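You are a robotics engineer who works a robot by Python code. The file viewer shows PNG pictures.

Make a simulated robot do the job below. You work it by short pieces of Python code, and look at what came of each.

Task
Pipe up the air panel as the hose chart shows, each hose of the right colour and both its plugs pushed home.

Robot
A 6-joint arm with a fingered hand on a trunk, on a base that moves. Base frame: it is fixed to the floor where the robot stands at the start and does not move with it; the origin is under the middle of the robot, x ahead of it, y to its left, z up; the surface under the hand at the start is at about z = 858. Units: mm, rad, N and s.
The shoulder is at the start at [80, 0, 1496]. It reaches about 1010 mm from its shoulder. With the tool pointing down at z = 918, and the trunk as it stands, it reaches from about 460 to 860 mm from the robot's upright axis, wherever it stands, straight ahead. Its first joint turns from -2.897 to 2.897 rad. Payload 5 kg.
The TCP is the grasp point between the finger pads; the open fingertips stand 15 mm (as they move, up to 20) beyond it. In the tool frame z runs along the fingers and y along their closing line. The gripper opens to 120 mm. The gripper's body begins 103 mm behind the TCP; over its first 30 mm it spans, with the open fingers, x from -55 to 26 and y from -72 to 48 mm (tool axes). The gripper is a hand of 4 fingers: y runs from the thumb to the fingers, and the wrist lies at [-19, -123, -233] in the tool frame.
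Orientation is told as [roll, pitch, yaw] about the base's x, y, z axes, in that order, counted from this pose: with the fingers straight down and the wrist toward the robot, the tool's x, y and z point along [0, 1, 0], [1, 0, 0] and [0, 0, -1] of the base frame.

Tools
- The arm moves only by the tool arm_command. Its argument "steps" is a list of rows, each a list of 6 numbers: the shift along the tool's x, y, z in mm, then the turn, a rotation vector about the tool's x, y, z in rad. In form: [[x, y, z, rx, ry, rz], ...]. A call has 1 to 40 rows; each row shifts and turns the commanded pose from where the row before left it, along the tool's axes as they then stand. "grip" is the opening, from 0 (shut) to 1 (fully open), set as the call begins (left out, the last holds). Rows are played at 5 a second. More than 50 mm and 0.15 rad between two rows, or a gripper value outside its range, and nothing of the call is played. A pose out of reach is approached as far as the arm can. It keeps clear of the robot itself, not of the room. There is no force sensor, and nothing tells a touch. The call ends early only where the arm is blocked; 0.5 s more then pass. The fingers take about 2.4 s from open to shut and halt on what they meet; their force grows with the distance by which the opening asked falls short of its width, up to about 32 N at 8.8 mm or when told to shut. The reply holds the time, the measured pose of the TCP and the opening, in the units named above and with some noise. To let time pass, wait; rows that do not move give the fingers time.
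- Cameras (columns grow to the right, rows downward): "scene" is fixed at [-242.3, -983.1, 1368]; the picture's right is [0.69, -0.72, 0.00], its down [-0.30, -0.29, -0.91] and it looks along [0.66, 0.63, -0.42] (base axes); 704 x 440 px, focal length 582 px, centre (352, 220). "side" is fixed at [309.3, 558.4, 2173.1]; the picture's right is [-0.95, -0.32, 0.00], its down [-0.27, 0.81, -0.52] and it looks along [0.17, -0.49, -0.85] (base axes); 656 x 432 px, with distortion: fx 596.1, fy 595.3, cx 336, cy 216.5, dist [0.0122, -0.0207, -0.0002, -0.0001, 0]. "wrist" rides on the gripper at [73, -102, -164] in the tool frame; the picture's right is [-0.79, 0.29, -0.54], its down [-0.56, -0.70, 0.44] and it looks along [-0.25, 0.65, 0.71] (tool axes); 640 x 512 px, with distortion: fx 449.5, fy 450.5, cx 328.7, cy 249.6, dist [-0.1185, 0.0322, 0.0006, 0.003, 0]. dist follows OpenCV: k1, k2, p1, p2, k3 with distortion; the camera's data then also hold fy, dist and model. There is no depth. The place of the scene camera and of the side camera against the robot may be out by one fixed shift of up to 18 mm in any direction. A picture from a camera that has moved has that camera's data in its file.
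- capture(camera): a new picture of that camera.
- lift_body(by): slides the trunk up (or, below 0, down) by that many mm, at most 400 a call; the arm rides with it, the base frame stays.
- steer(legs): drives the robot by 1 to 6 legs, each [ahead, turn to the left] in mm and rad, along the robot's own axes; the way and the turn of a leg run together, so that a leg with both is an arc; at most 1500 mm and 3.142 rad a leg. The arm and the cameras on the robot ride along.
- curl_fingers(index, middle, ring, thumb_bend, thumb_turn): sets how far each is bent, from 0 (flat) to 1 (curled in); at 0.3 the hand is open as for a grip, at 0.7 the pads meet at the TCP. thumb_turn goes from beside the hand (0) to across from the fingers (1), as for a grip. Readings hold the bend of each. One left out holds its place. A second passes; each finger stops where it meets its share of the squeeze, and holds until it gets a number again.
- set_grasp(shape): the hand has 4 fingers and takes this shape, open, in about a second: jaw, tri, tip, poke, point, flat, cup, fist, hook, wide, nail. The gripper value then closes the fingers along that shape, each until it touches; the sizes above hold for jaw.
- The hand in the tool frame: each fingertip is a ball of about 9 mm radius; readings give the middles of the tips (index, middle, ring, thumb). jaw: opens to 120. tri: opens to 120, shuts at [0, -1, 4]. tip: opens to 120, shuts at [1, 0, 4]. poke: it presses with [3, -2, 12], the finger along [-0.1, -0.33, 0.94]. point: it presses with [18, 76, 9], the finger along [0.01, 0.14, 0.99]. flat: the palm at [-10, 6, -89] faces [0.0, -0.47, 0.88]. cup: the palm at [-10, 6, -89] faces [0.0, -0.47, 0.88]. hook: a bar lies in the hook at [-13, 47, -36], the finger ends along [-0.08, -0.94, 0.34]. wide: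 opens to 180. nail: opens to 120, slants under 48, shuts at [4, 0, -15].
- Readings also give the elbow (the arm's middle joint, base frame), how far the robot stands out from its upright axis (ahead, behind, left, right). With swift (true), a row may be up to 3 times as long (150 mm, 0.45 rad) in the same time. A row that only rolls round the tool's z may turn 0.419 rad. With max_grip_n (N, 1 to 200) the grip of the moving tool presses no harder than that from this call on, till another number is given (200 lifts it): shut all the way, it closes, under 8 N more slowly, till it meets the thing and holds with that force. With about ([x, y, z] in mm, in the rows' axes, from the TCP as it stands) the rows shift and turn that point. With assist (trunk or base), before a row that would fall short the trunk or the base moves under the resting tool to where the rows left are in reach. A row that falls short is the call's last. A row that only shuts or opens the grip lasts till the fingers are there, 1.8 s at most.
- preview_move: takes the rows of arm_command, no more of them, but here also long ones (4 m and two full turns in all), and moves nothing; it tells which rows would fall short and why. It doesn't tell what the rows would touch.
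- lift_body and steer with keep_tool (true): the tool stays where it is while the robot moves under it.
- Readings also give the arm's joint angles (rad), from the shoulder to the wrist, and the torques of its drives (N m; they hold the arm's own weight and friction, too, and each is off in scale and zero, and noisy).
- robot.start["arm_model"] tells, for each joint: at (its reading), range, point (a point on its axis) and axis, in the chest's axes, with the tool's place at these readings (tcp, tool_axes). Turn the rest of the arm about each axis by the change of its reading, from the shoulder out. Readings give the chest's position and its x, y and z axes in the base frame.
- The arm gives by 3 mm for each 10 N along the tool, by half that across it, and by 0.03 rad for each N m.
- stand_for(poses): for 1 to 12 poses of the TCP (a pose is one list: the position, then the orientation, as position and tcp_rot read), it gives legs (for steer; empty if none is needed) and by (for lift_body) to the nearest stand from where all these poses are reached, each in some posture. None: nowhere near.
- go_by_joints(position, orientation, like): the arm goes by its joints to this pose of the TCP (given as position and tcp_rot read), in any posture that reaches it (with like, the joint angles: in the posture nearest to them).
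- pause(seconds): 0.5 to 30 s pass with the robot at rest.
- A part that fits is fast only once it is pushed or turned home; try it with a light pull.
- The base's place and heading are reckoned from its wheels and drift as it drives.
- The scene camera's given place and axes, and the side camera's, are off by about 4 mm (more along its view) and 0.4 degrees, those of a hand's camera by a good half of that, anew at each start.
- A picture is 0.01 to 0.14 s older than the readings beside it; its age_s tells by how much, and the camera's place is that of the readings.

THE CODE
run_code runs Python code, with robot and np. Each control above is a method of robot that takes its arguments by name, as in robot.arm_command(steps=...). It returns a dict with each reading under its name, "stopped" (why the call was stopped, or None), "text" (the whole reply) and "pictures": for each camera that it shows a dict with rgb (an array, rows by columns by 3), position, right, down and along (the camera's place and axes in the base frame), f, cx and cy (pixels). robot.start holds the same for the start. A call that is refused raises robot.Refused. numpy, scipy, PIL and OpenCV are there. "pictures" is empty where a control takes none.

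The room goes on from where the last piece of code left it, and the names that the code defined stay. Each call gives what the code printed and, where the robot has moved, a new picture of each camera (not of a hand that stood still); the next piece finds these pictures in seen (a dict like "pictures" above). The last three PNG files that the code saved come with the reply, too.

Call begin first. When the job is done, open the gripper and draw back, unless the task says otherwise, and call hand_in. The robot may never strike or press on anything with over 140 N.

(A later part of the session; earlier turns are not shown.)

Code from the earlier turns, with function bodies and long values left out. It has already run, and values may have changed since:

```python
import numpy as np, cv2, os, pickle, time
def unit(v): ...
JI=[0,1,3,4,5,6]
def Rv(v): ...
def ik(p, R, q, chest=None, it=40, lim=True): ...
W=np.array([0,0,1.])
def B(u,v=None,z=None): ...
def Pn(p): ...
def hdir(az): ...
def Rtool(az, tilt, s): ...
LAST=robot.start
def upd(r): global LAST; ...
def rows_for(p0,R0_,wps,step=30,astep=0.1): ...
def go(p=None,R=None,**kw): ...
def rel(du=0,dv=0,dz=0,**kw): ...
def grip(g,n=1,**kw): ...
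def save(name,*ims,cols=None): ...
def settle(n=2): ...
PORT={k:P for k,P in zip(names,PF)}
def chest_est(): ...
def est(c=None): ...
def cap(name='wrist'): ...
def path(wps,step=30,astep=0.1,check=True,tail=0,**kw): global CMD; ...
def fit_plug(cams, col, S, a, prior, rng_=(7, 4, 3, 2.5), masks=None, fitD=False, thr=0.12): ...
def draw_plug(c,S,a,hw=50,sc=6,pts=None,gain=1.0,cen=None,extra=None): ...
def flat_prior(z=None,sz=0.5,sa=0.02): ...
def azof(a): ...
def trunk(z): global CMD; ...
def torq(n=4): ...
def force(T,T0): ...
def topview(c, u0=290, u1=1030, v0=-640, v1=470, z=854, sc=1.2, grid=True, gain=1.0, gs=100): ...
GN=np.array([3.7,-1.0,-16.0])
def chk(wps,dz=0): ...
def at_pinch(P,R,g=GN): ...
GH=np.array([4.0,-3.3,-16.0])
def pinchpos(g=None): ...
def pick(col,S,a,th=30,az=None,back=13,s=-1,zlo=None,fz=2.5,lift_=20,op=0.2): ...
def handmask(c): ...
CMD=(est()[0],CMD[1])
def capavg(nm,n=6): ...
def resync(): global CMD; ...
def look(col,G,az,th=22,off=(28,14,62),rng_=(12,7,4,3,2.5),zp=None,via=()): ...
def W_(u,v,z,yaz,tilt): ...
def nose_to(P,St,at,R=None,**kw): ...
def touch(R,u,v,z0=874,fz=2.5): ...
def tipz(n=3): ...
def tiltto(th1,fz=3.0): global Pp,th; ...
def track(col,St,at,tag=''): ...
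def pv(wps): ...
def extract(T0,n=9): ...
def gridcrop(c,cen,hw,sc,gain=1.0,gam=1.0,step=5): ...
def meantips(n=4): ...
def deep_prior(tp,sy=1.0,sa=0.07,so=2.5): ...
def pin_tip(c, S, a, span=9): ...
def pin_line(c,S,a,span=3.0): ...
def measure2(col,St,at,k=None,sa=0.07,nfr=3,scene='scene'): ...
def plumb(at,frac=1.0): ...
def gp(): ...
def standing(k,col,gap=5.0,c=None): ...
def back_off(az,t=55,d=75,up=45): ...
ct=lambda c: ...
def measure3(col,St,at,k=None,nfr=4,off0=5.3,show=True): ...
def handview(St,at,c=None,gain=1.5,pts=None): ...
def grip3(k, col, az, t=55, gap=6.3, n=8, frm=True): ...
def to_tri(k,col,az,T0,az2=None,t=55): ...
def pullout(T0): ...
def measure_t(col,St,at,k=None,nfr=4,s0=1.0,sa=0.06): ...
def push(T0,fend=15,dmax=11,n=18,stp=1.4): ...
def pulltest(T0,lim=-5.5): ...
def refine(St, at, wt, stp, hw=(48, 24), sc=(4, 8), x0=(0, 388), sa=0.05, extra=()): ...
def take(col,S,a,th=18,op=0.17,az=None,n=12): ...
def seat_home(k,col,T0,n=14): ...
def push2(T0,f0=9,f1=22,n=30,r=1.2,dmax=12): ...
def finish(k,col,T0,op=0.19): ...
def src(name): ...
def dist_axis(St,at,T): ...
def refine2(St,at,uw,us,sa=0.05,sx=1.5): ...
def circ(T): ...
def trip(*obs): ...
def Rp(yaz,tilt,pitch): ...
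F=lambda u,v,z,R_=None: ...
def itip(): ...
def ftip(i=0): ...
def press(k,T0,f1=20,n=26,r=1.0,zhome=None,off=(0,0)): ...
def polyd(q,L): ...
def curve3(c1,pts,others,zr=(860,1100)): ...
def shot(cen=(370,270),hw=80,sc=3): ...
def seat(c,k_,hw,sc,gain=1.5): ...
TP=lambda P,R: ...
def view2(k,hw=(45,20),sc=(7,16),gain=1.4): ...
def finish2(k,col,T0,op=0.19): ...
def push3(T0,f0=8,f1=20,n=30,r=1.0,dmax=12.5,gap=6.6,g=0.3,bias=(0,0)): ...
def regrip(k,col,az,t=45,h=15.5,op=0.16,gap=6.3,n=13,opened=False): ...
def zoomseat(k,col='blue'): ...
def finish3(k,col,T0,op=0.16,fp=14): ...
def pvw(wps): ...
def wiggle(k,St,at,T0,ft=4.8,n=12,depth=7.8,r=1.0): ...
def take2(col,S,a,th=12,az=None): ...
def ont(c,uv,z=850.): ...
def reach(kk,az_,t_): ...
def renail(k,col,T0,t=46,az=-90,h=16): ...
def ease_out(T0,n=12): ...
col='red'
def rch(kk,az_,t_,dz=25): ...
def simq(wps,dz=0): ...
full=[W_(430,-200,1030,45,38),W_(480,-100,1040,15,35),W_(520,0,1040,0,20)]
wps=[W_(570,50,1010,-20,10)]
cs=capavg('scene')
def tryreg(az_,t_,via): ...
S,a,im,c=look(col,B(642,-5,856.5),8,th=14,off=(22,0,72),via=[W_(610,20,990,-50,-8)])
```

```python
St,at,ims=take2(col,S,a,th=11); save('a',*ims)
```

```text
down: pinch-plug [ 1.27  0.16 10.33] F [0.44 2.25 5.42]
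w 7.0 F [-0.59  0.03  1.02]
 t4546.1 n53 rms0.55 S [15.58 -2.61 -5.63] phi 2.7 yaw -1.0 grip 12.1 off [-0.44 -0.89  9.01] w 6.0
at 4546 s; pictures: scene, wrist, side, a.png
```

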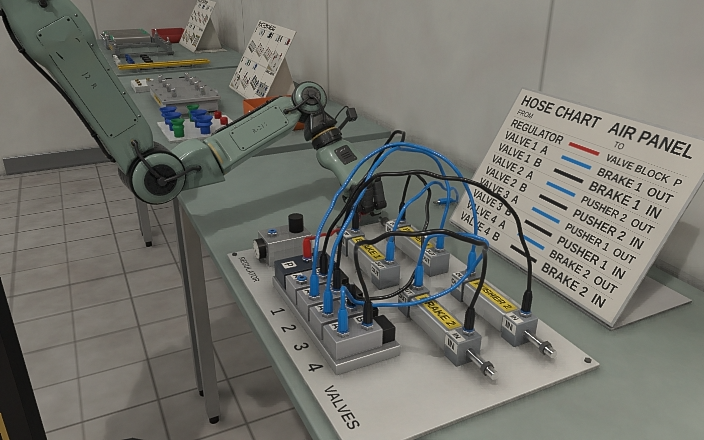

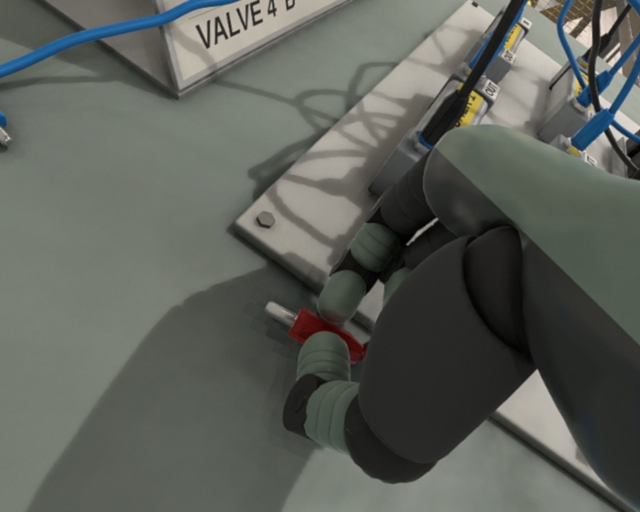

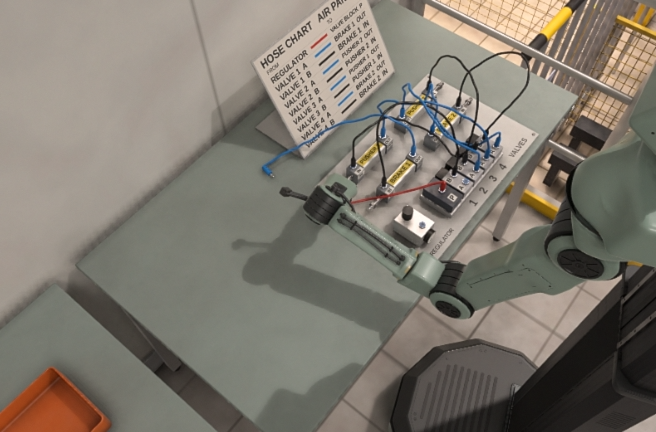

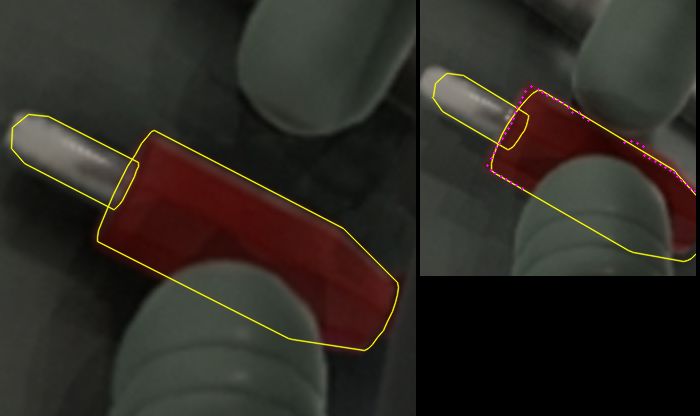

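```python
wps=[W_(610,8,890,-55,-8),W_(575,25,888,-25,-5),W_(545,38,880,0,-4),W_(542,40,868,0,-4)]
print(simq(wps)); assert chk(wps); path(wps,step=8,astep=0.07,tail=2); St,at,im=track(col,St,at)
T0=torq(4)
for i in range(9):
    rel(dz=-1.3,check=False); f=force(torq(2),T0)
    if f[2]>2.5 or pinchpos()[2]<859.5: break
print(Pn(pinchpos()),f)
grip(0.18,max_grip_n=200); settle(1); c1=cap()
rel(dz=25,step=8,check=False); rel(dv=-5,dz=40,step=20,tail=1)
c=cap(); save('a',im,topview(c,480,600,-30,90,z=856.5,sc=4,gs=50))
```

```text
0/0.34/0.10
sim err 0.0 margin 0.34 jump 0.10 [ 0.42 -0.04  2.04  0.1  -1.36 -0.04]
 t4551.4 n53 rms0.43 S [15.78 -2.71 -4.85] phi 5.5 yaw -1.1 grip 12.8 off [-0.9  -0.95  9.13] w 5.9
[544.6   40.26 865.3 ] [0.45 0.34 2.95]
at 4560 s; pictures: scene, wrist, side, a.png
```

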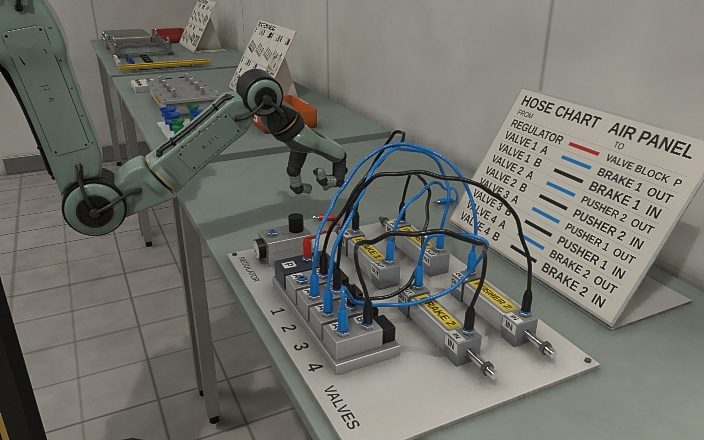

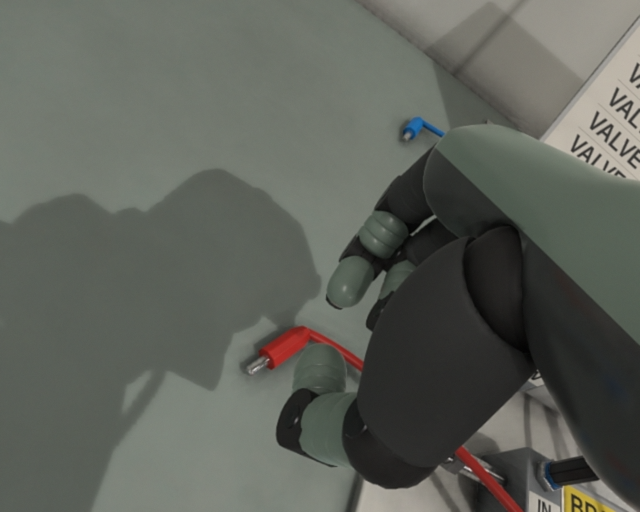

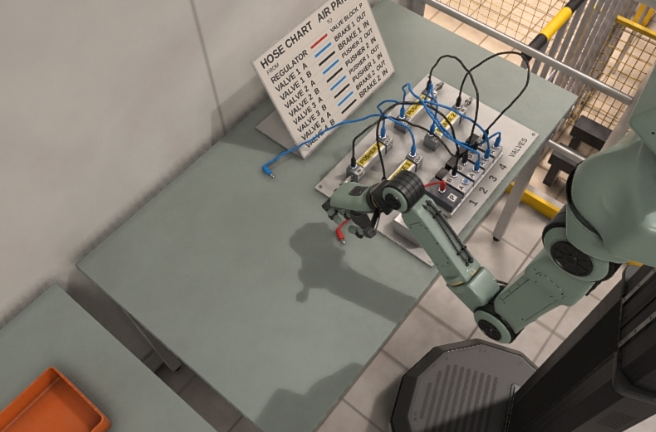

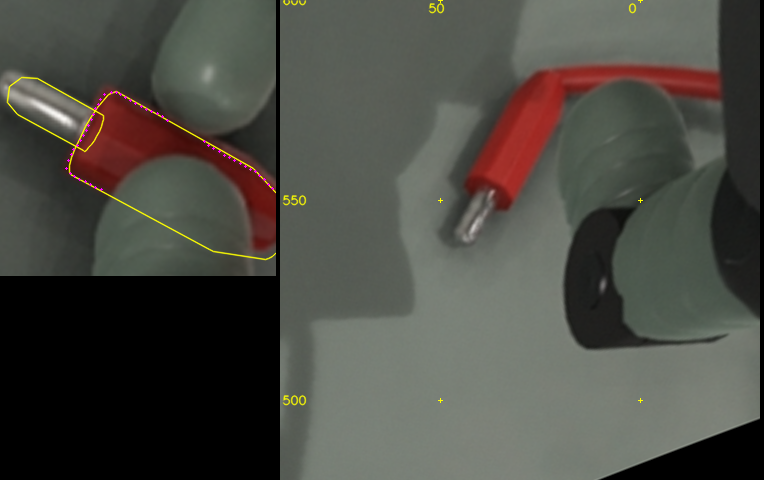

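```python
cs=capavg('scene'); cd=capavg('side')
L=np.array([(384,183),(381,168),(378,150),(377,135),(379,122),(385,111),(395,105),(410,102),(425,104),(437,111),(447,124),(454,140),(455,160)],float)
print(curve3(cs,[(358,200),(363,185),(372,165),(382,148),(390,137),(398,131),(403,134)],[(cd,L)],zr=(900,1200)))
S,a,inf=fit_plug([c],col,B(552,38,856.5),hdir(150),flat_prior(),rng_=(12,7,4,3,2.5)); print(Pn(S),azof(a),inf['n'],inf['rms'])
for th_ in (20,26):
  for az_ in (150,140,130):
    R=Rtool(az_,th_,-1); G=S-a*13; p=G+[0,0,4]-R@GN
    print(th_,az_,[simq([at_pinch(G+[0,0,70],R),at_pinch(G+[0,0,4],R)],dz) for dz in (0,160)],'wrist',Pn(p+R@np.array([-19,-123,-233.])).round(0),'cam',Pn(p+R@np.array([73,-102,-164.])).round(0))
save('a',draw_plug(c,S,a,52,4,inf['pts'][0]))
```

```text
[[ 558. -133.  960.    0.]
 [ 567. -134.  989.    0.]
 [ 504. -281. 1082.    0.]
 [ 594. -151. 1060.    0.]
 [ 549. -254. 1113.    0.]
 [ 576. -233. 1114.    0.]
 [ 590. -226. 1106.    0.]]
[552.38  37.9  856.37] 150.36848747460112 62 0.37
20 150 ['0/0.03/0.10', '0/0.37/0.44'] wrist [ 585. -122. 1056.] cam [ 501.  -49. 1023.]
20 140 ['0/0.11/0.09', '0/0.44/0.45'] wrist [ 558. -123. 1056.] cam [ 488.  -37. 1023.]
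20 130 ['0/0.18/0.10', '0/0.53/0.45'] wrist [ 532. -120. 1056.] cam [ 477.  -22. 1023.]
26 150 ['0/0.00/0.10', '0/0.35/0.44'] wrist [ 603. -132. 1045.] cam [ 515.  -57. 1024.]
26 140 ['0/0.08/0.10', '0/0.41/0.44'] wrist [ 574. -136. 1045.] cam [ 501.  -48. 1024.]
26 130 ['0/0.16/0.12', '0/0.49/0.44'] wrist [ 544. -135. 1045.] cam [ 488.  -35. 1024.]
at 4560 s; pictures: a.png
```

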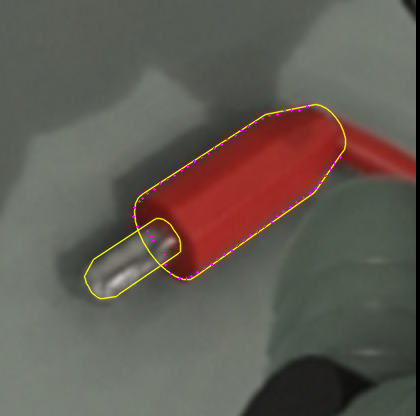

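```python
trunk(1500)
J=S-a*32
ims=pick(col,S,a,th=6,back=14,op=0.17,fz=3.0,lift_=0)
rel(dz=3,check=False,tail=1)
p0,R0=CMD[0].copy(),CMD[1].copy(); wps=[]
for d in (-12,-24,-36,-47):
    Q=Rv(W*np.radians(d)); wps.append((J+Q@(p0-J),Q@R0))
print(simq(wps)); path(wps,step=5,astep=0.06,tail=2)
rel(dz=-2.5,check=False,tail=1); grip(0.18,max_grip_n=200); settle(1)
rel(dz=25,step=8,check=False); rel(dz=40,step=20,tail=1)
c=cap(); save('a',ims[0],topview(c,520,640,-30,90,z=856.5,sc=4,gs=50))
```

```text
down: pinch-plug [0.79 0.54 3.35] F [ 0.17 -0.96  6.62]
w 9.2 F [0.84 0.11 4.59]
0/0.56/0.13
at 4589 s; pictures: scene, wrist, side, a.png
```

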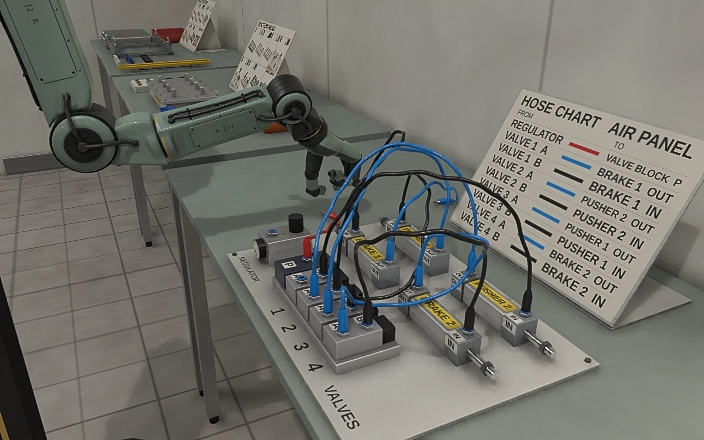

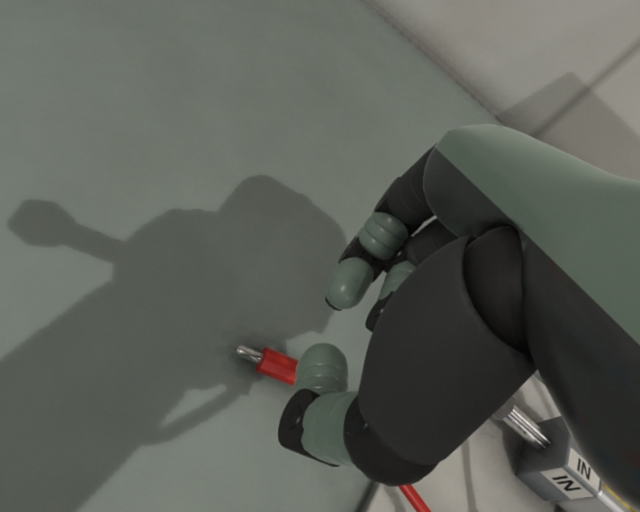

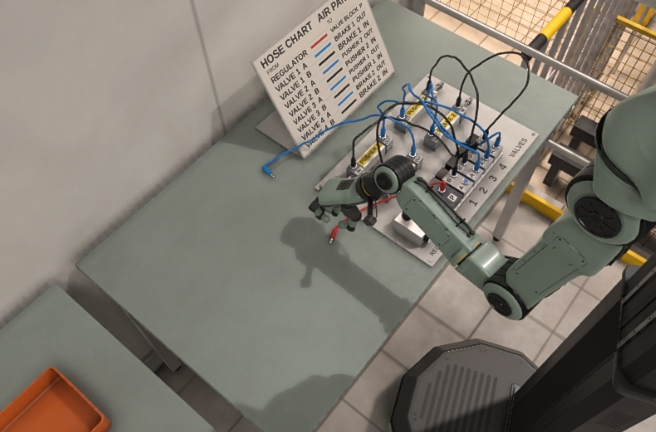

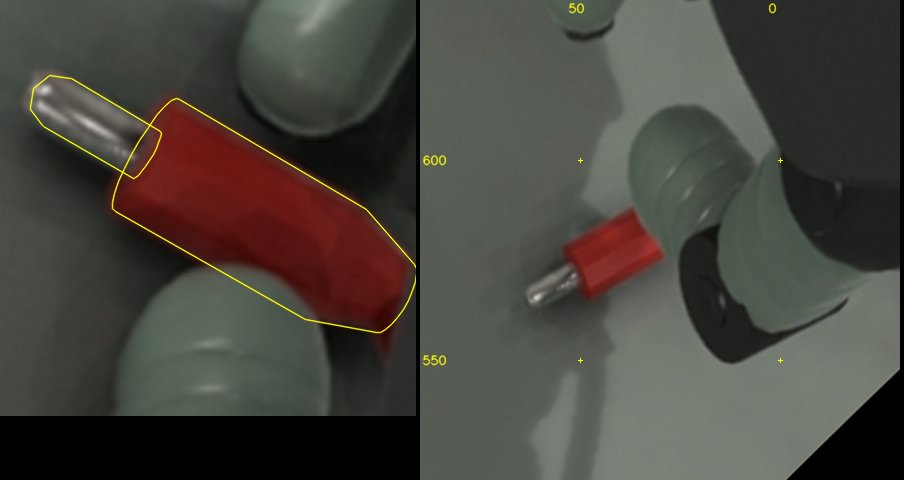

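```python
S,a,im,c=look(col,B(578,38,856.5),117,th=12,off=(26,14,58)); 
R=Rtool(azof(a),26,-1); G=S-a*13; p=G+[0,0,4]-R@GN; print('wrist',Pn(p+R@np.array([-19,-123,-233.])).round(0),simq([at_pinch(G+[0,0,30],R),at_pinch(G+[0,0,4],R)]))
save('a',im,topview(c,520,640,-30,90,z=856.5,sc=4,gs=50))
```

```text
sim err 0.0 margin 0.59 jump 0.12 [ 0.59  0.15  1.43  0.58 -1.23 -0.74]
plug [566.23  50.79 856.45] 119.8 74 74 0.17
wrist [ 524. -121. 1046.] 0/0.59/0.10
at 4590 s; pictures: scene, wrist, side, a.png
```

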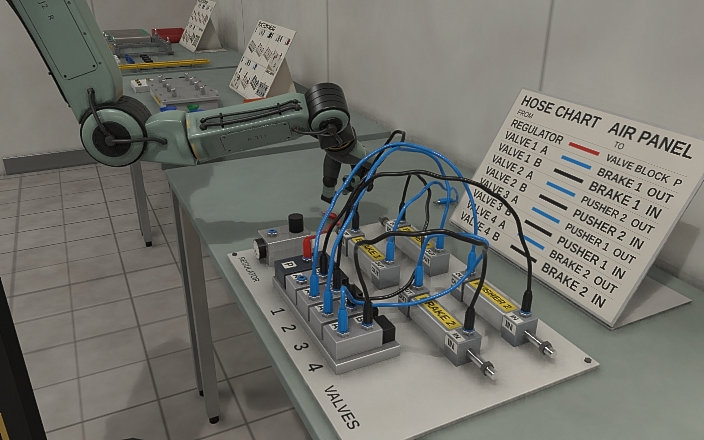

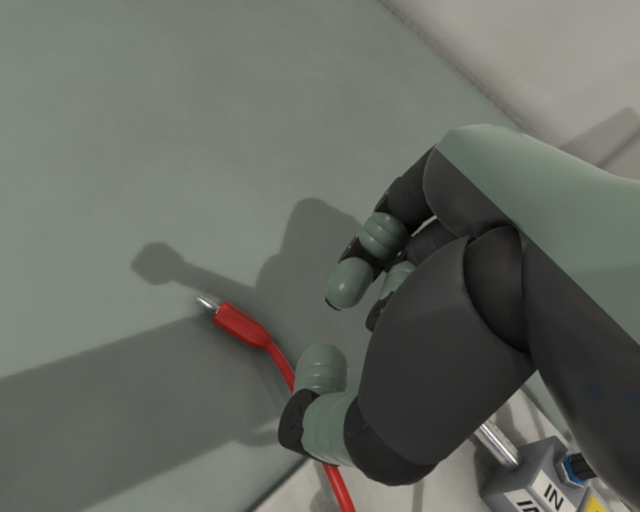

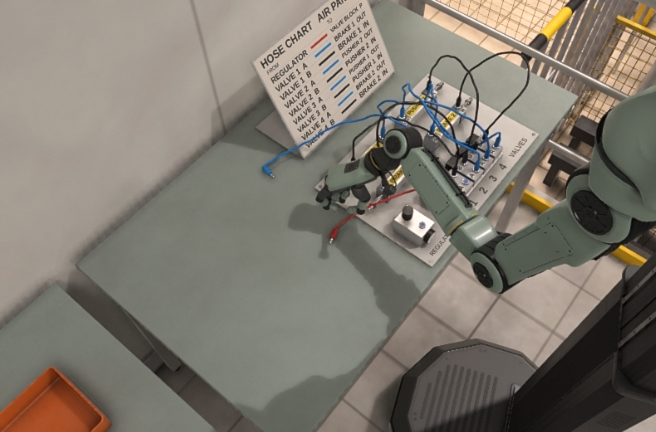

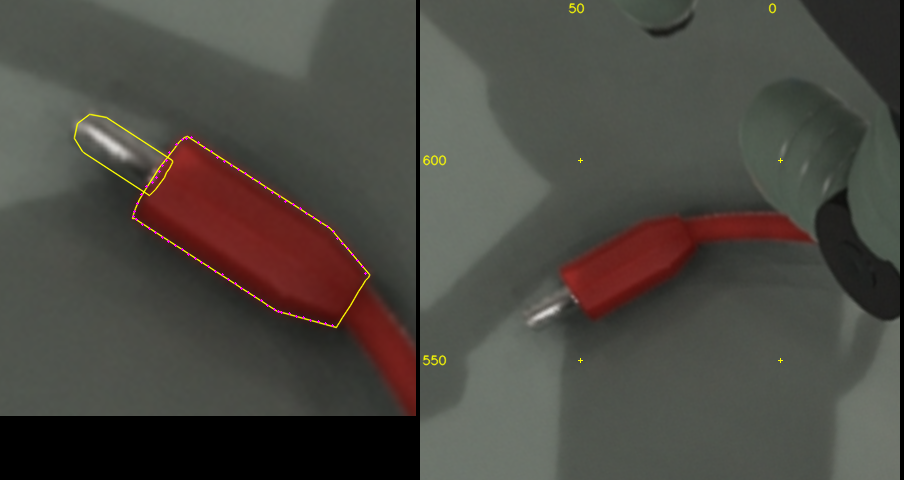

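```python
St,at,ims=take2(col,S,a,th=26,az=115); save('a',*ims)
```

```text
down: pinch-plug [ 0.14 -1.14  3.91] F [-0.83  0.03  5.43]
w 8.4 F [-0.57 -1.12  4.06]
 t4605.7 n43 rms0.38 S [12.51 -2.25 -6.28] phi 9.8 yaw -2.7 grip 9.9 off [-1.33 -0.68  7.51] w 4.8
at 4606 s; pictures: scene, wrist, side, a.png
```

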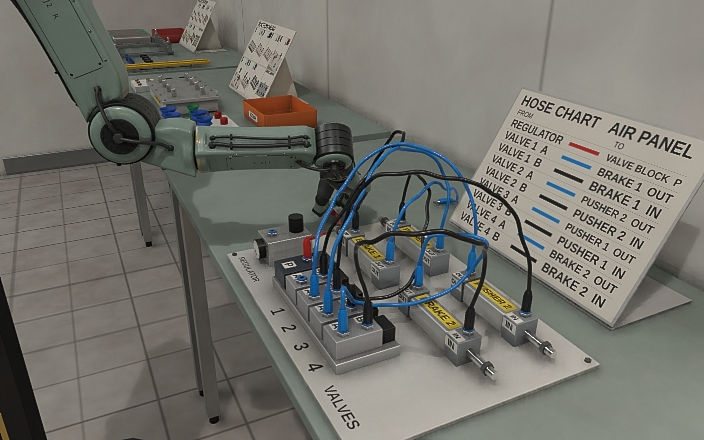

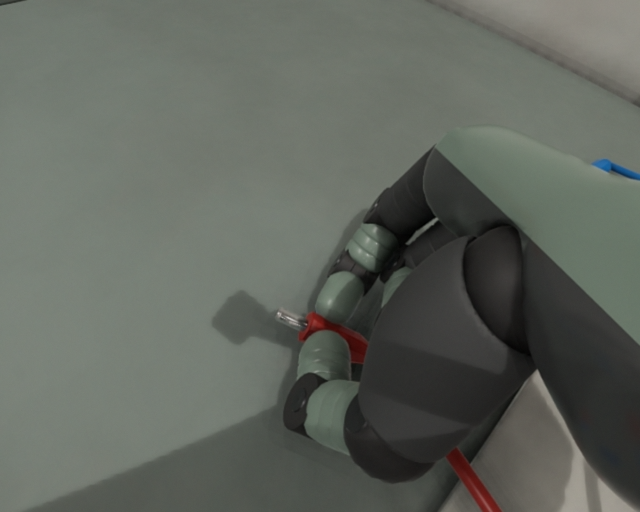

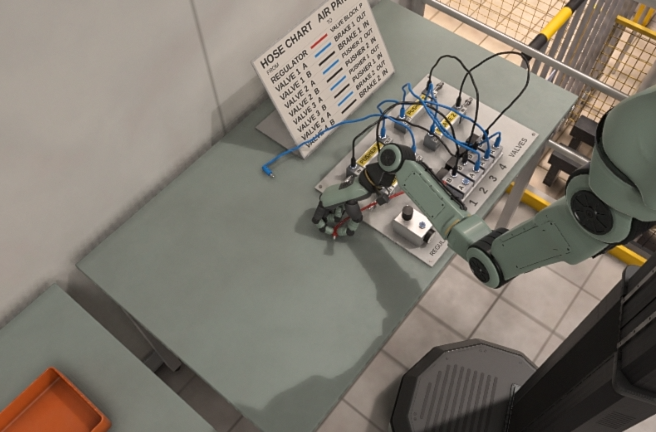

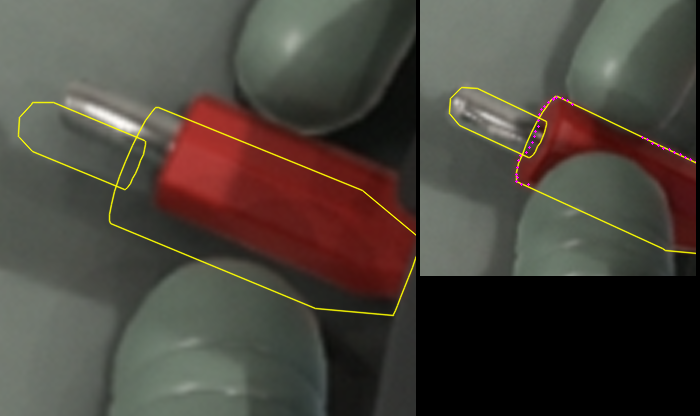

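```python
T0=torq(4); rel(dz=-14,step=5,check=False,tail=1)
for i in range(9):
    rel(dz=-1.3,check=False); f=force(torq(2),T0)
    if f[2]>3.0 or pinchpos()[2]<859.5: break
print(Pn(pinchpos()),f)
grip(0.18,max_grip_n=200); settle(1); resync()
def lowfit(col,S0,a0):
    c=cap(); S,a,inf=fit_plug([c],col,S0,a0,flat_prior(),rng_=(9,6,4,3,2.5),masks=[handmask(c)])
    e=pinchpos()-S; print('plug',Pn(S),round(azof(a),1),inf['n'],inf['rms'],'pinch behind shoulder %.1f side %.1f up %.1f'%(-e@a,e@np.cross(W,a),e[2]))
    return S,a,draw_plug(c,S,a,52,4,inf['pts'][0])
a0=hdir(116); S,a,im=lowfit(col,np.r_[(pinchpos()+a0*8)[:2],856.5],a0); save('a',im)
```

```text
[574.19  37.74 864.01] [0.03 0.69 3.59]
plug [567.54  46.61 856.42] 127.4 54 0.29 pinch behind shoulder 10.6 side 0.7 up 7.0
at 4612 s; pictures: scene, wrist, side, a.png
```

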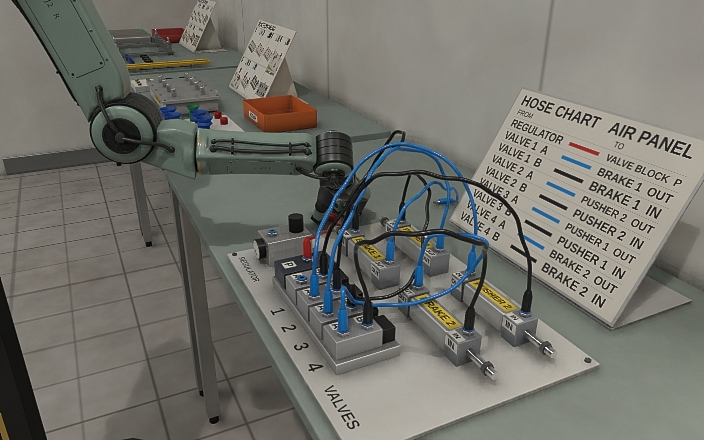

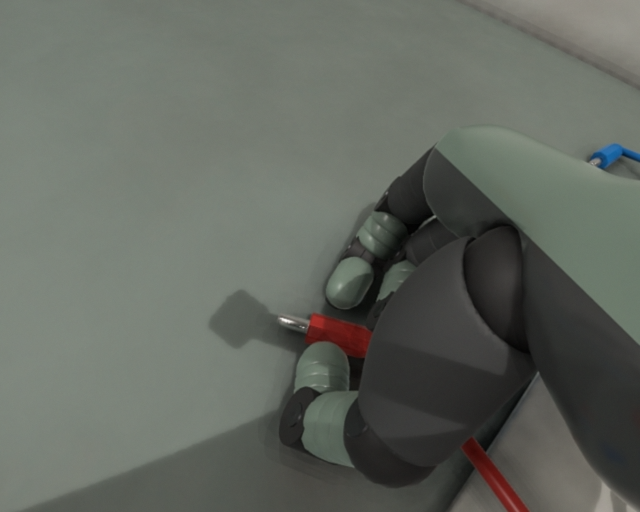

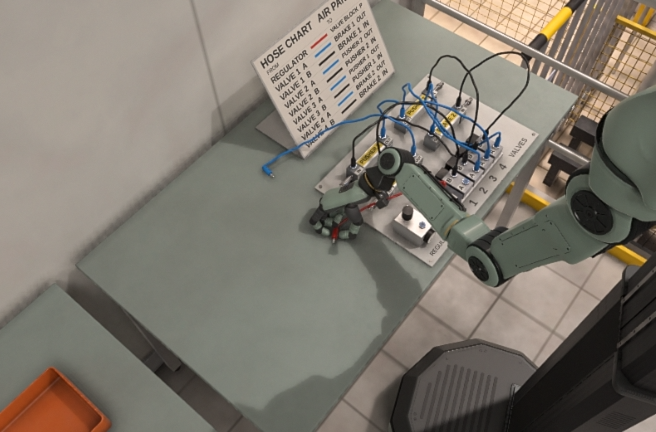

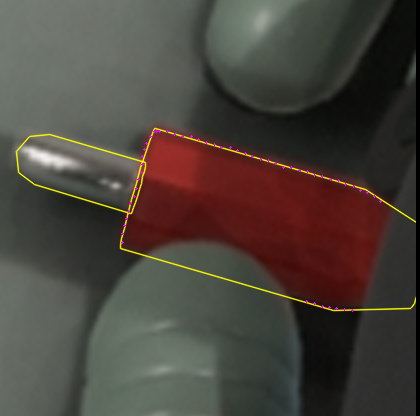

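```python
R=Rtool(120,26,-1); G=S-a*16.5; G[2]=S[2]+8
go(G-R@GN+(CMD[0]-est()[0]),R,step=3,astep=0.04,check=False,tail=2)
T0=torq(4)
for i in range(8):
    rel(dz=-1.2,check=False); f=force(torq(2),T0)
    if f[2]>3.5 or pinchpos()[2]<858.5: break
print(f); S,a,im=lowfit(col,S,a); save('a',im)
```

```text
[-0.11 -0.85  5.22]
plug [567.6   46.26 856.4 ] 126.6 70 0.25 pinch behind shoulder 17.3 side -1.0 up 4.3
at 4620 s; pictures: scene, wrist, side, a.png
```

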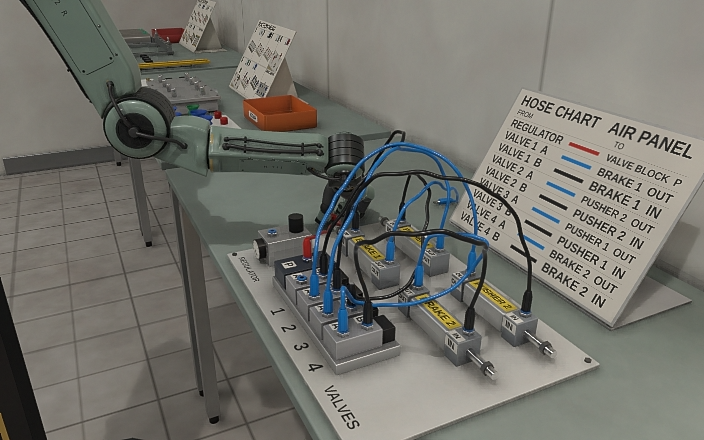

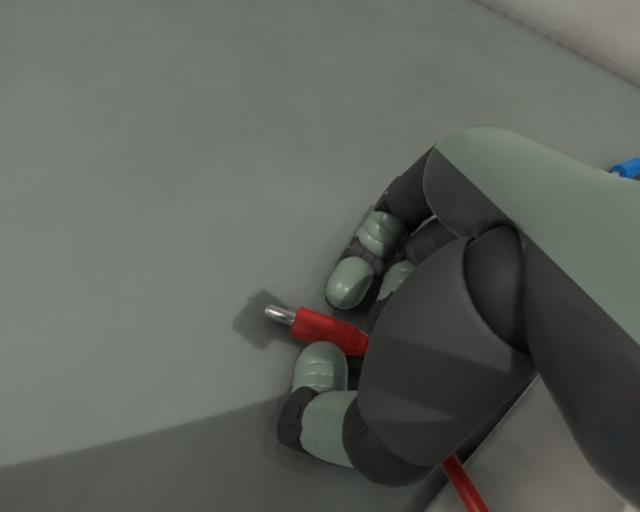

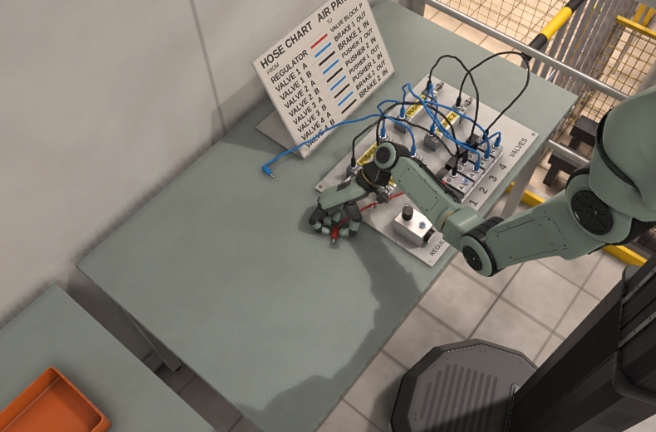

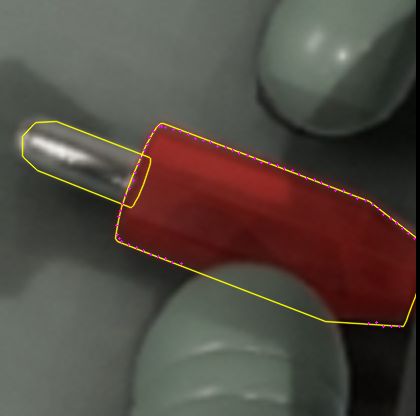

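```python
grip(0,max_grip_n=5); settle(2); print('w',LAST['gripper_width'],force(torq(2),T0))
rel(dz=5,check=False); grip(0,max_grip_n=12); 
rel(du=-6,dv=-10,dz=14,step=6,check=False,tail=1)
St,at=np.array([17.0,-2.7,-3.5]),unit(np.array([np.cos(0.42),-0.06,np.sin(0.42)]))
St,at,im=track(col,St,at); save('a',im)
```

```text
w 9.6 [-0.89 -1.47  4.  ]
 t4624.7 n53 rms0.36 S [16.14 -2.85 -3.24] phi 23.5 yaw -3.0 grip 15.6 off [-2.64 -0.19  6.06] w 4.8
at 4625 s; pictures: scene, wrist, side, a.png
```

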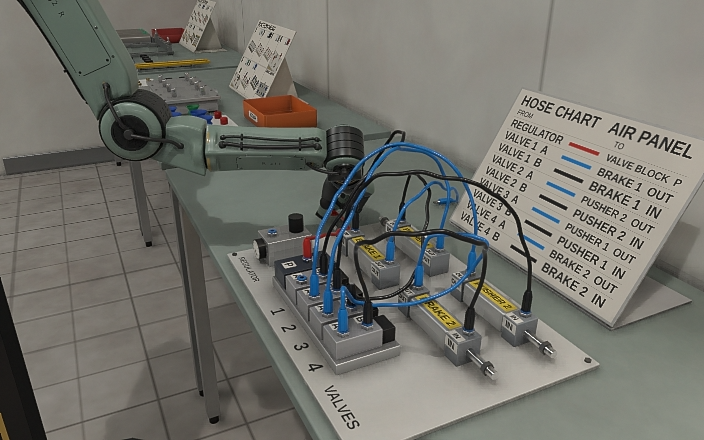

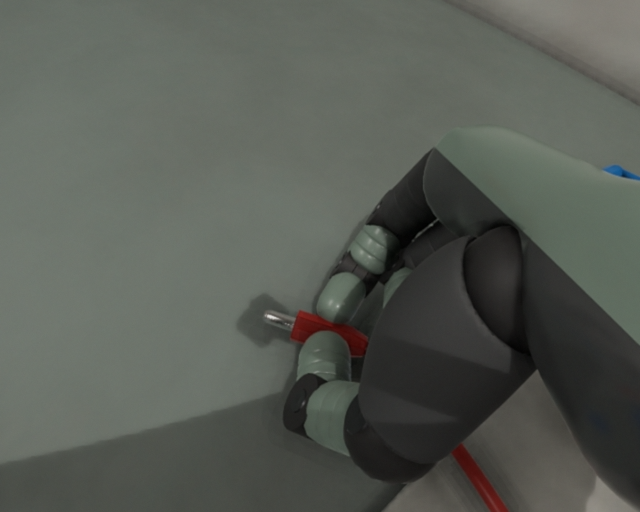

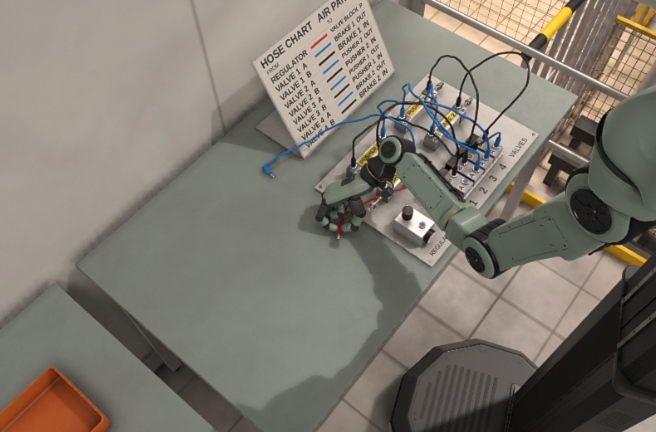

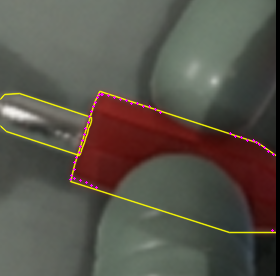

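```python
k='REG'; az=-20; ims=[]
wps=[W_(555,12,912,22,-5),W_(540,-3,960,20,25)]
assert chk(wps)
for w in wps:
    path([w],step=12,astep=0.08,tail=1); St,at,im=track(col,St,at); ims.append(im)
trunk(1545)
full=[W_(515,-30,1000,22,38),W_(495,-72,1005,62,45),W_(448,-88,1000,70,57),W_(403,-94,985,70,63),W_(403,-94,935,70,64)]
print(simq(full),pvw(full))
for w in full[:2]:
    path([w],step=12,astep=0.07,tail=1); St,at,im=track(col,St,at); ims.append(im)
save('a',*ims)
```

```text
sim err 0.0 margin 0.55 jump 0.14 [ 0.37 -0.11  2.01 -0.11 -1.15 -0.51]
 t4626.3 n52 rms0.41 S [17.02 -2.58 -3.71] phi 19.7 yaw -2.4 grip 15.4 off [-2.37 -0.27  6.58] w 4.6
 t4628.1 n50 rms0.42 S [16.94 -2.78 -3.98] phi 18.5 yaw -2.8 grip 15.1 off [-2.27 -0.4   6.71] w 4.6
0/0.05/0.24 row 3, 4, 5, 6, 7, 8, 9, 10 (row 3: the arm would meet the robot's body; short by 5.0 mm and 0.105 rad; another posture of the arm reaches the last po
 t4631.1 n50 rms0.37 S [16.8  -2.64 -4.47] phi 16.2 yaw -2.6 grip 14.5 off [-2.04 -0.33  6.97] w 4.8
Traceback (most recent call last):
  File "code468", line 10, in <module>
    path([w],step=12,astep=0.07,tail=1); St,at,im=track(col,St,at); ims.append(im)
    ~~~~^^^^^^^^^^^^^^^^^^^^^^^^^^^^^^^
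RuntimeError: preview: row 2, 3, 4, 5, 6, 7, 8, 9, 10, 11 (row 2: the arm would meet the robot's body; short by 3.0 mm and 0.07 rad; the last pose is in reach with the trunk moved by -150.0 mm; with assist the robot looks for a place from which the rows are in reach)
at 4631 s; pictures: scene, wrist, side
```

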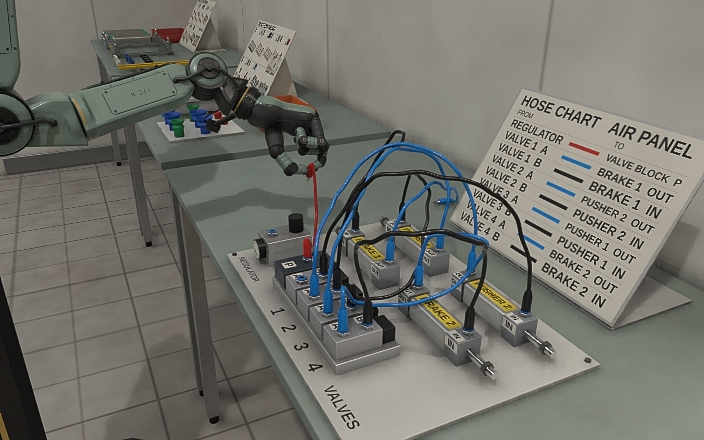

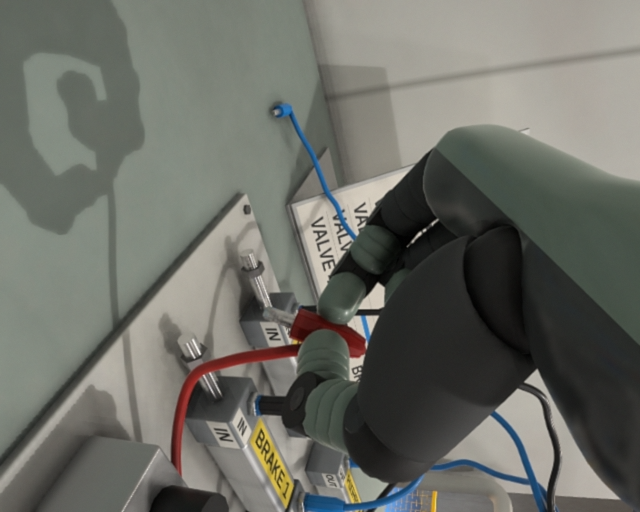

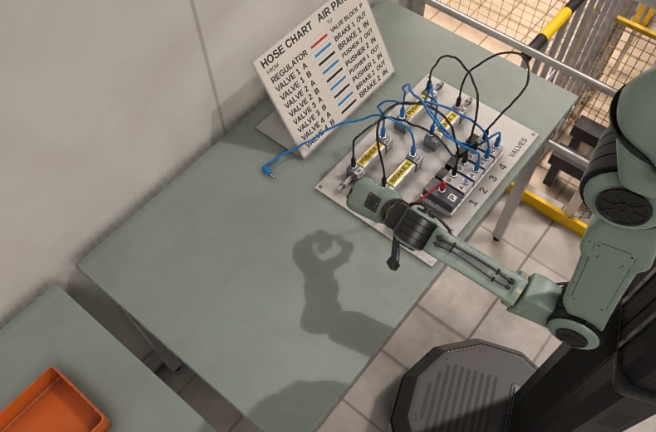

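```python
end=[W_(403,-94,985,70,63),W_(403,-94,935,70,64)]
opts={
'a':[W_(510,-70,1030,20,35),W_(495,-100,1040,70,42),W_(448,-100,1020,72,55)],
'b':[W_(505,-90,1050,15,35),W_(480,-130,1060,40,35),W_(460,-130,1050,70,42),W_(425,-105,1020,72,56)],
'c':[W_(520,-40,1020,20,30),W_(510,-70,1030,70,35),W_(450,-90,1020,72,52)],
'd':[W_(505,-100,1050,15,38),W_(465,-150,1050,35,38),W_(440,-150,1040,65,45),W_(415,-115,1010,70,58)]}
for n,o in opts.items(): print(n,simq(o+end),str(pvw(o+end))[:200])
```

```text
a 0/0.05/0.50 row 2, 3, 4, 5, 6, 7, 8, 9, 10 (row 2: the arm would meet the robot's body; short by 6.0 mm and 0.175 rad; another posture of the arm reaches the last
b 0/0.05/0.46 row 3, 4, 5, 6, 7, 8, 9, 10, 11, 12 (row 3: the arm would meet the robot's body; short by 14.0 mm and 0.14 rad; another posture of the arm reaches the
c 0/0.05/0.46 row 3, 4, 5, 6, 7, 8, 9, 10 (row 3: the arm would meet the robot's body; short by 2.0 mm and 0.087 rad; another posture of the arm reaches the last po
d 0/0.05/0.46 row 2, 3, 4, 5, 6, 7, 8, 9, 10, 11 (row 2: the arm would meet the robot's body; short by 27.0 mm and 0.035 rad; another posture of the arm reaches the
at 4631 s; pictures: scene, wrist, side
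```

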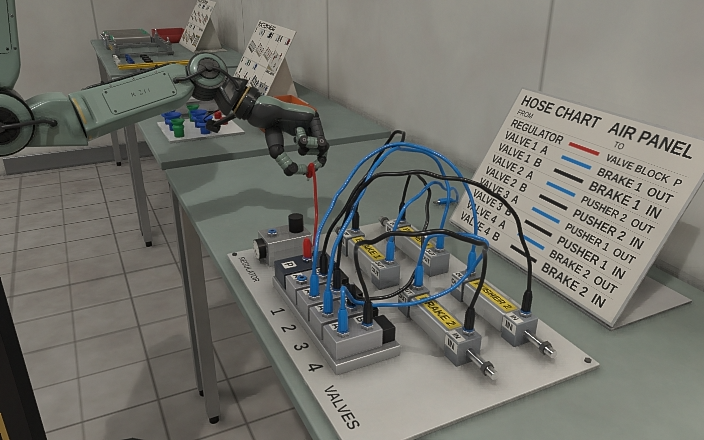

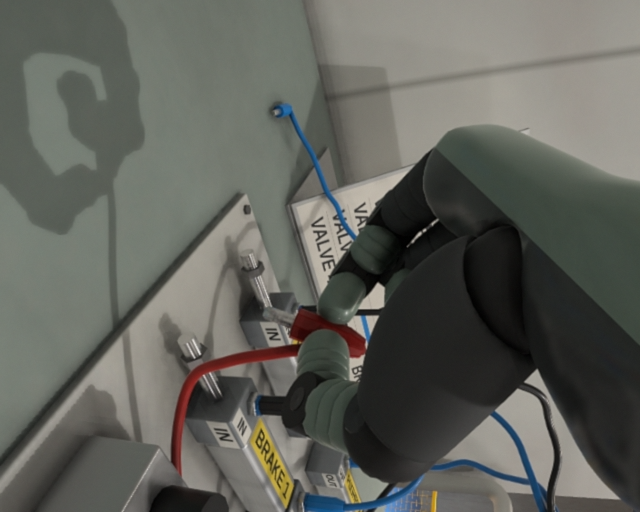

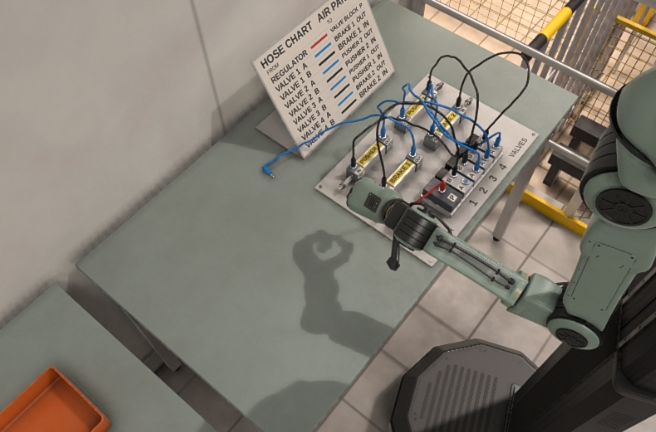

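```python
print(chest_est(),LAST['joint angles'],LAST.get('elbow'))
def qlist(wps):
    q=np.array(LAST['joint angles'],float); p=CMD[0].copy(); R=CMD[1].copy(); out=[]
    for r in rows_for(p,R,wps,30,0.1):
        p=p+R@np.array(r[:3]); R=R@Rv(r[3:]); q,e=ik(p,R,q,None); out.append(q[JI].round(2))
    return out
good=[W_(490,0,1000,15,38),W_(480,-100,1020,15,38),W_(450,-180,1020,40,38),W_(428,-208,1005,60,45)]
for n,w in (('good',good),('a',opts['a']+end)):
    print(n,str(robot.preview_move(steps=rows_for(CMD[0],CMD[1],w,30,0.1)).get('would fall short'))[:160])
    for i,q in enumerate(qlist(w)): print(i+1,q)
```

```text
[   0.     0.  1543.3] [0.206, -0.26, 0.0, 2.019, -0.604, -0.96, -0.117] [15.4, 11.3, 1139.0]
good row 4, 5, 6, 7, 8, 9, 10, 11, 12, 13, 14, 15 (row 4: the arm would meet the robot's body; short by 16.0 mm and 0.0 rad; another posture of the arm reaches the l
1 [ 0.25 -0.24  2.06 -0.42 -1.03 -0.38]
2 [ 0.16 -0.25  2.07 -0.53 -1.09 -0.23]
3 [ 0.24 -0.26  2.1  -0.46 -1.06 -0.32]
4 [ 0.34 -0.27  2.12 -0.39 -1.04 -0.42]
5 [ 0.43 -0.27  2.13 -0.31 -1.02 -0.53]
6 [ 0.53 -0.27  2.14 -0.22 -1.01 -0.64]
7 [ 0.65 -0.28  2.16 -0.04 -0.98 -0.87]
8 [ 0.77 -0.29  2.16  0.16 -0.99 -1.11]
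9 [ 0.89 -0.27  2.15  0.34 -1.05 -1.33]
10 [ 1.   -0.25  2.13  0.49 -1.13 -1.53]
11 [ 1.1  -0.21  2.1   0.61 -1.22 -1.69]
12 [ 1.17 -0.2   2.07  0.71 -1.27 -1.85]
13 [ 1.23 -0.19  2.03  0.79 -1.34 -1.99]
14 [ 1.29 -0.16  1.99  0.86 -1.4  -2.13]
15 [ 1.34 -0.14  1.94  0.92 -1.48 -2.25]
a row 3, 4, 5, 6, 7, 8, 9, 10, 11, 12, 13, 14, 15, 16, 17, 18 (row 3: the arm would meet the robot's body; short by 3.0 mm and 0.105 rad; another posture of the a
1 [ 0.41 -0.21  2.09 -0.22 -1.03 -0.62]
2 [ 0.48 -0.2   2.13 -0.14 -1.09 -0.69]
3 [ 0.54 -0.21  2.14 -0.01 -1.06 -0.85]
4 [ 0.61 -0.22  2.15  0.12 -1.05 -1.03]
5 [ 0.67 -0.23  2.15  0.26 -1.07 -1.21]
6 [ 0.74 -0.22  2.14  0.39 -1.1  -1.38]
7 [ 0.8  -0.21  2.13  0.51 -1.16 -1.53]
8 [ 0.86 -0.19  2.12  0.61 -1.22 -1.67]
9 [ 0.91 -0.17  2.09  0.69 -1.3  -1.8 ]
10 [ 0.96 -0.14  2.07  0.77 -1.38 -1.91]
11 [ 1.   -0.11  2.04  0.83 -1.46 -2.01]
12 [ 1.04 -0.18  2.05  0.89 -1.42 -2.14]
13 [ 1.1  -0.24  2.05  0.96 -1.38 -2.28]
14 [ 1.16 -0.29  2.04  1.03 -1.37 -2.43]
15 [ 1.23 -0.36  2.    1.11 -1.33 -2.6 ]
16 [ 1.32 -0.42  1.95  1.2  -1.33 -2.79]
17 [ 1.33 -0.41  1.87  1.22 -1.31 -2.87]
18 [ 1.33 -0.4   1.78  1.25 -1.28 -2.95]
at 4631 s; pictures: scene, wrist, side
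```

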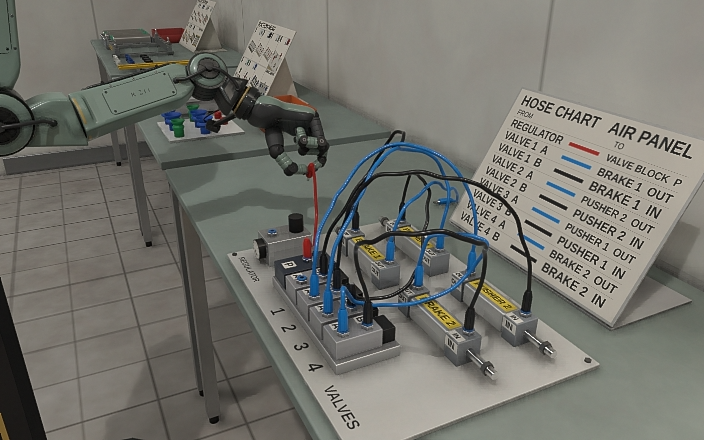

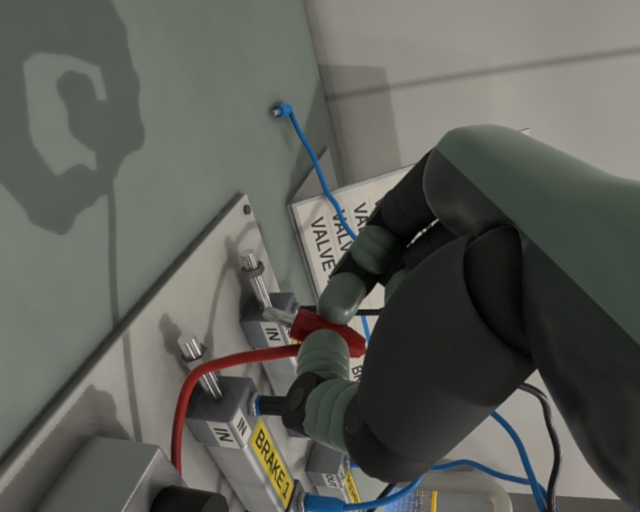

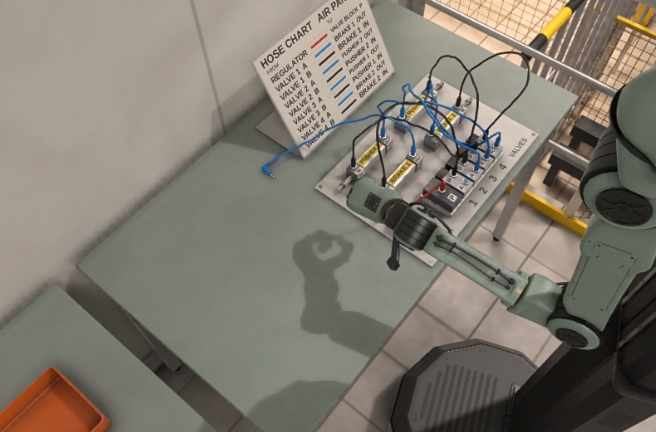

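```python
def pvf(wps):
    rows=rows_for(CMD[0],CMD[1],wps,30,0.1)
    if len(rows)>40: rows=rows_for(CMD[0],CMD[1],wps,50,0.15)
    return str(robot.preview_move(steps=rows).get('would fall short','ok'))[:110]
opts={
'e':[W_(520,-50,1030,22,22),W_(505,-90,1040,75,25),W_(480,-110,1035,78,42),W_(440,-105,1015,74,56)],
'f':[W_(515,-60,1050,22,15),W_(490,-110,1060,75,20),W_(465,-115,1040,80,42),W_(430,-105,1015,75,56)],
'g':[W_(530,-50,1020,22,25),W_(520,-80,1030,80,30),W_(490,-100,1020,82,48),W_(440,-100,1010,76,58)]}
for n,o in opts.items(): print(n,simq(o+end),pvf(o+end),[tuple(q[:2]) for q in qlist(o+end)][::3])
```

```text
e 0/0.05/0.51 row 23, 24 (row 23: joint 6 at its end (1 is at the shoulder); short by 13.0 mm and 0.017 rad; another posture [(np.float64(0.41), np.float64(-0.19)), (np.float64(0.61), np.float64(-0.11)), (np.float64(0.75), np.float64(-0.08)), (np.float64(0.85), np.float64(-0.01)), (np.float64(0.92), np.float64(0.08)), (np.float64(1.03), np.float64(-0.04)), (np.float64(1.16), np.float64(-0.22)), (np.float64(1.32), np.float64(-0.42))]
f 0/0.05/0.50 row 25, 26 (row 25: joint 6 at its end (1 is at the shoulder); short by 11.0 mm and 0.017 rad; another posture [(np.float64(0.4), np.float64(-0.2)), (np.float64(0.6), np.float64(-0.1)), (np.float64(0.74), np.float64(-0.04)), (np.float64(0.86), np.float64(0.01)), (np.float64(0.94), np.float64(0.08)), (np.float64(1.0), np.float64(0.08)), (np.float64(1.12), np.float64(-0.07)), (np.float64(1.25), np.float64(-0.29)), (np.float64(1.33), np.float64(-0.41))]
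g 0/0.05/0.50 row 24, 25 (row 24: joint 6 at its end (1 is at the shoulder); short by 13.0 mm and 0.017 rad; another posture [(np.float64(0.4), np.float64(-0.19)), (np.float64(0.57), np.float64(-0.11)), (np.float64(0.7), np.float64(-0.09)), (np.float64(0.81), np.float64(-0.04)), (np.float64(0.89), np.float64(0.04)), (np.float64(0.98), np.float64(-0.02)), (np.float64(1.12), np.float64(-0.16)), (np.float64(1.27), np.float64(-0.36)), (np.float64(1.33), np.float64(-0.4))]
at 4631 s; pictures: scene, wrist, side
```

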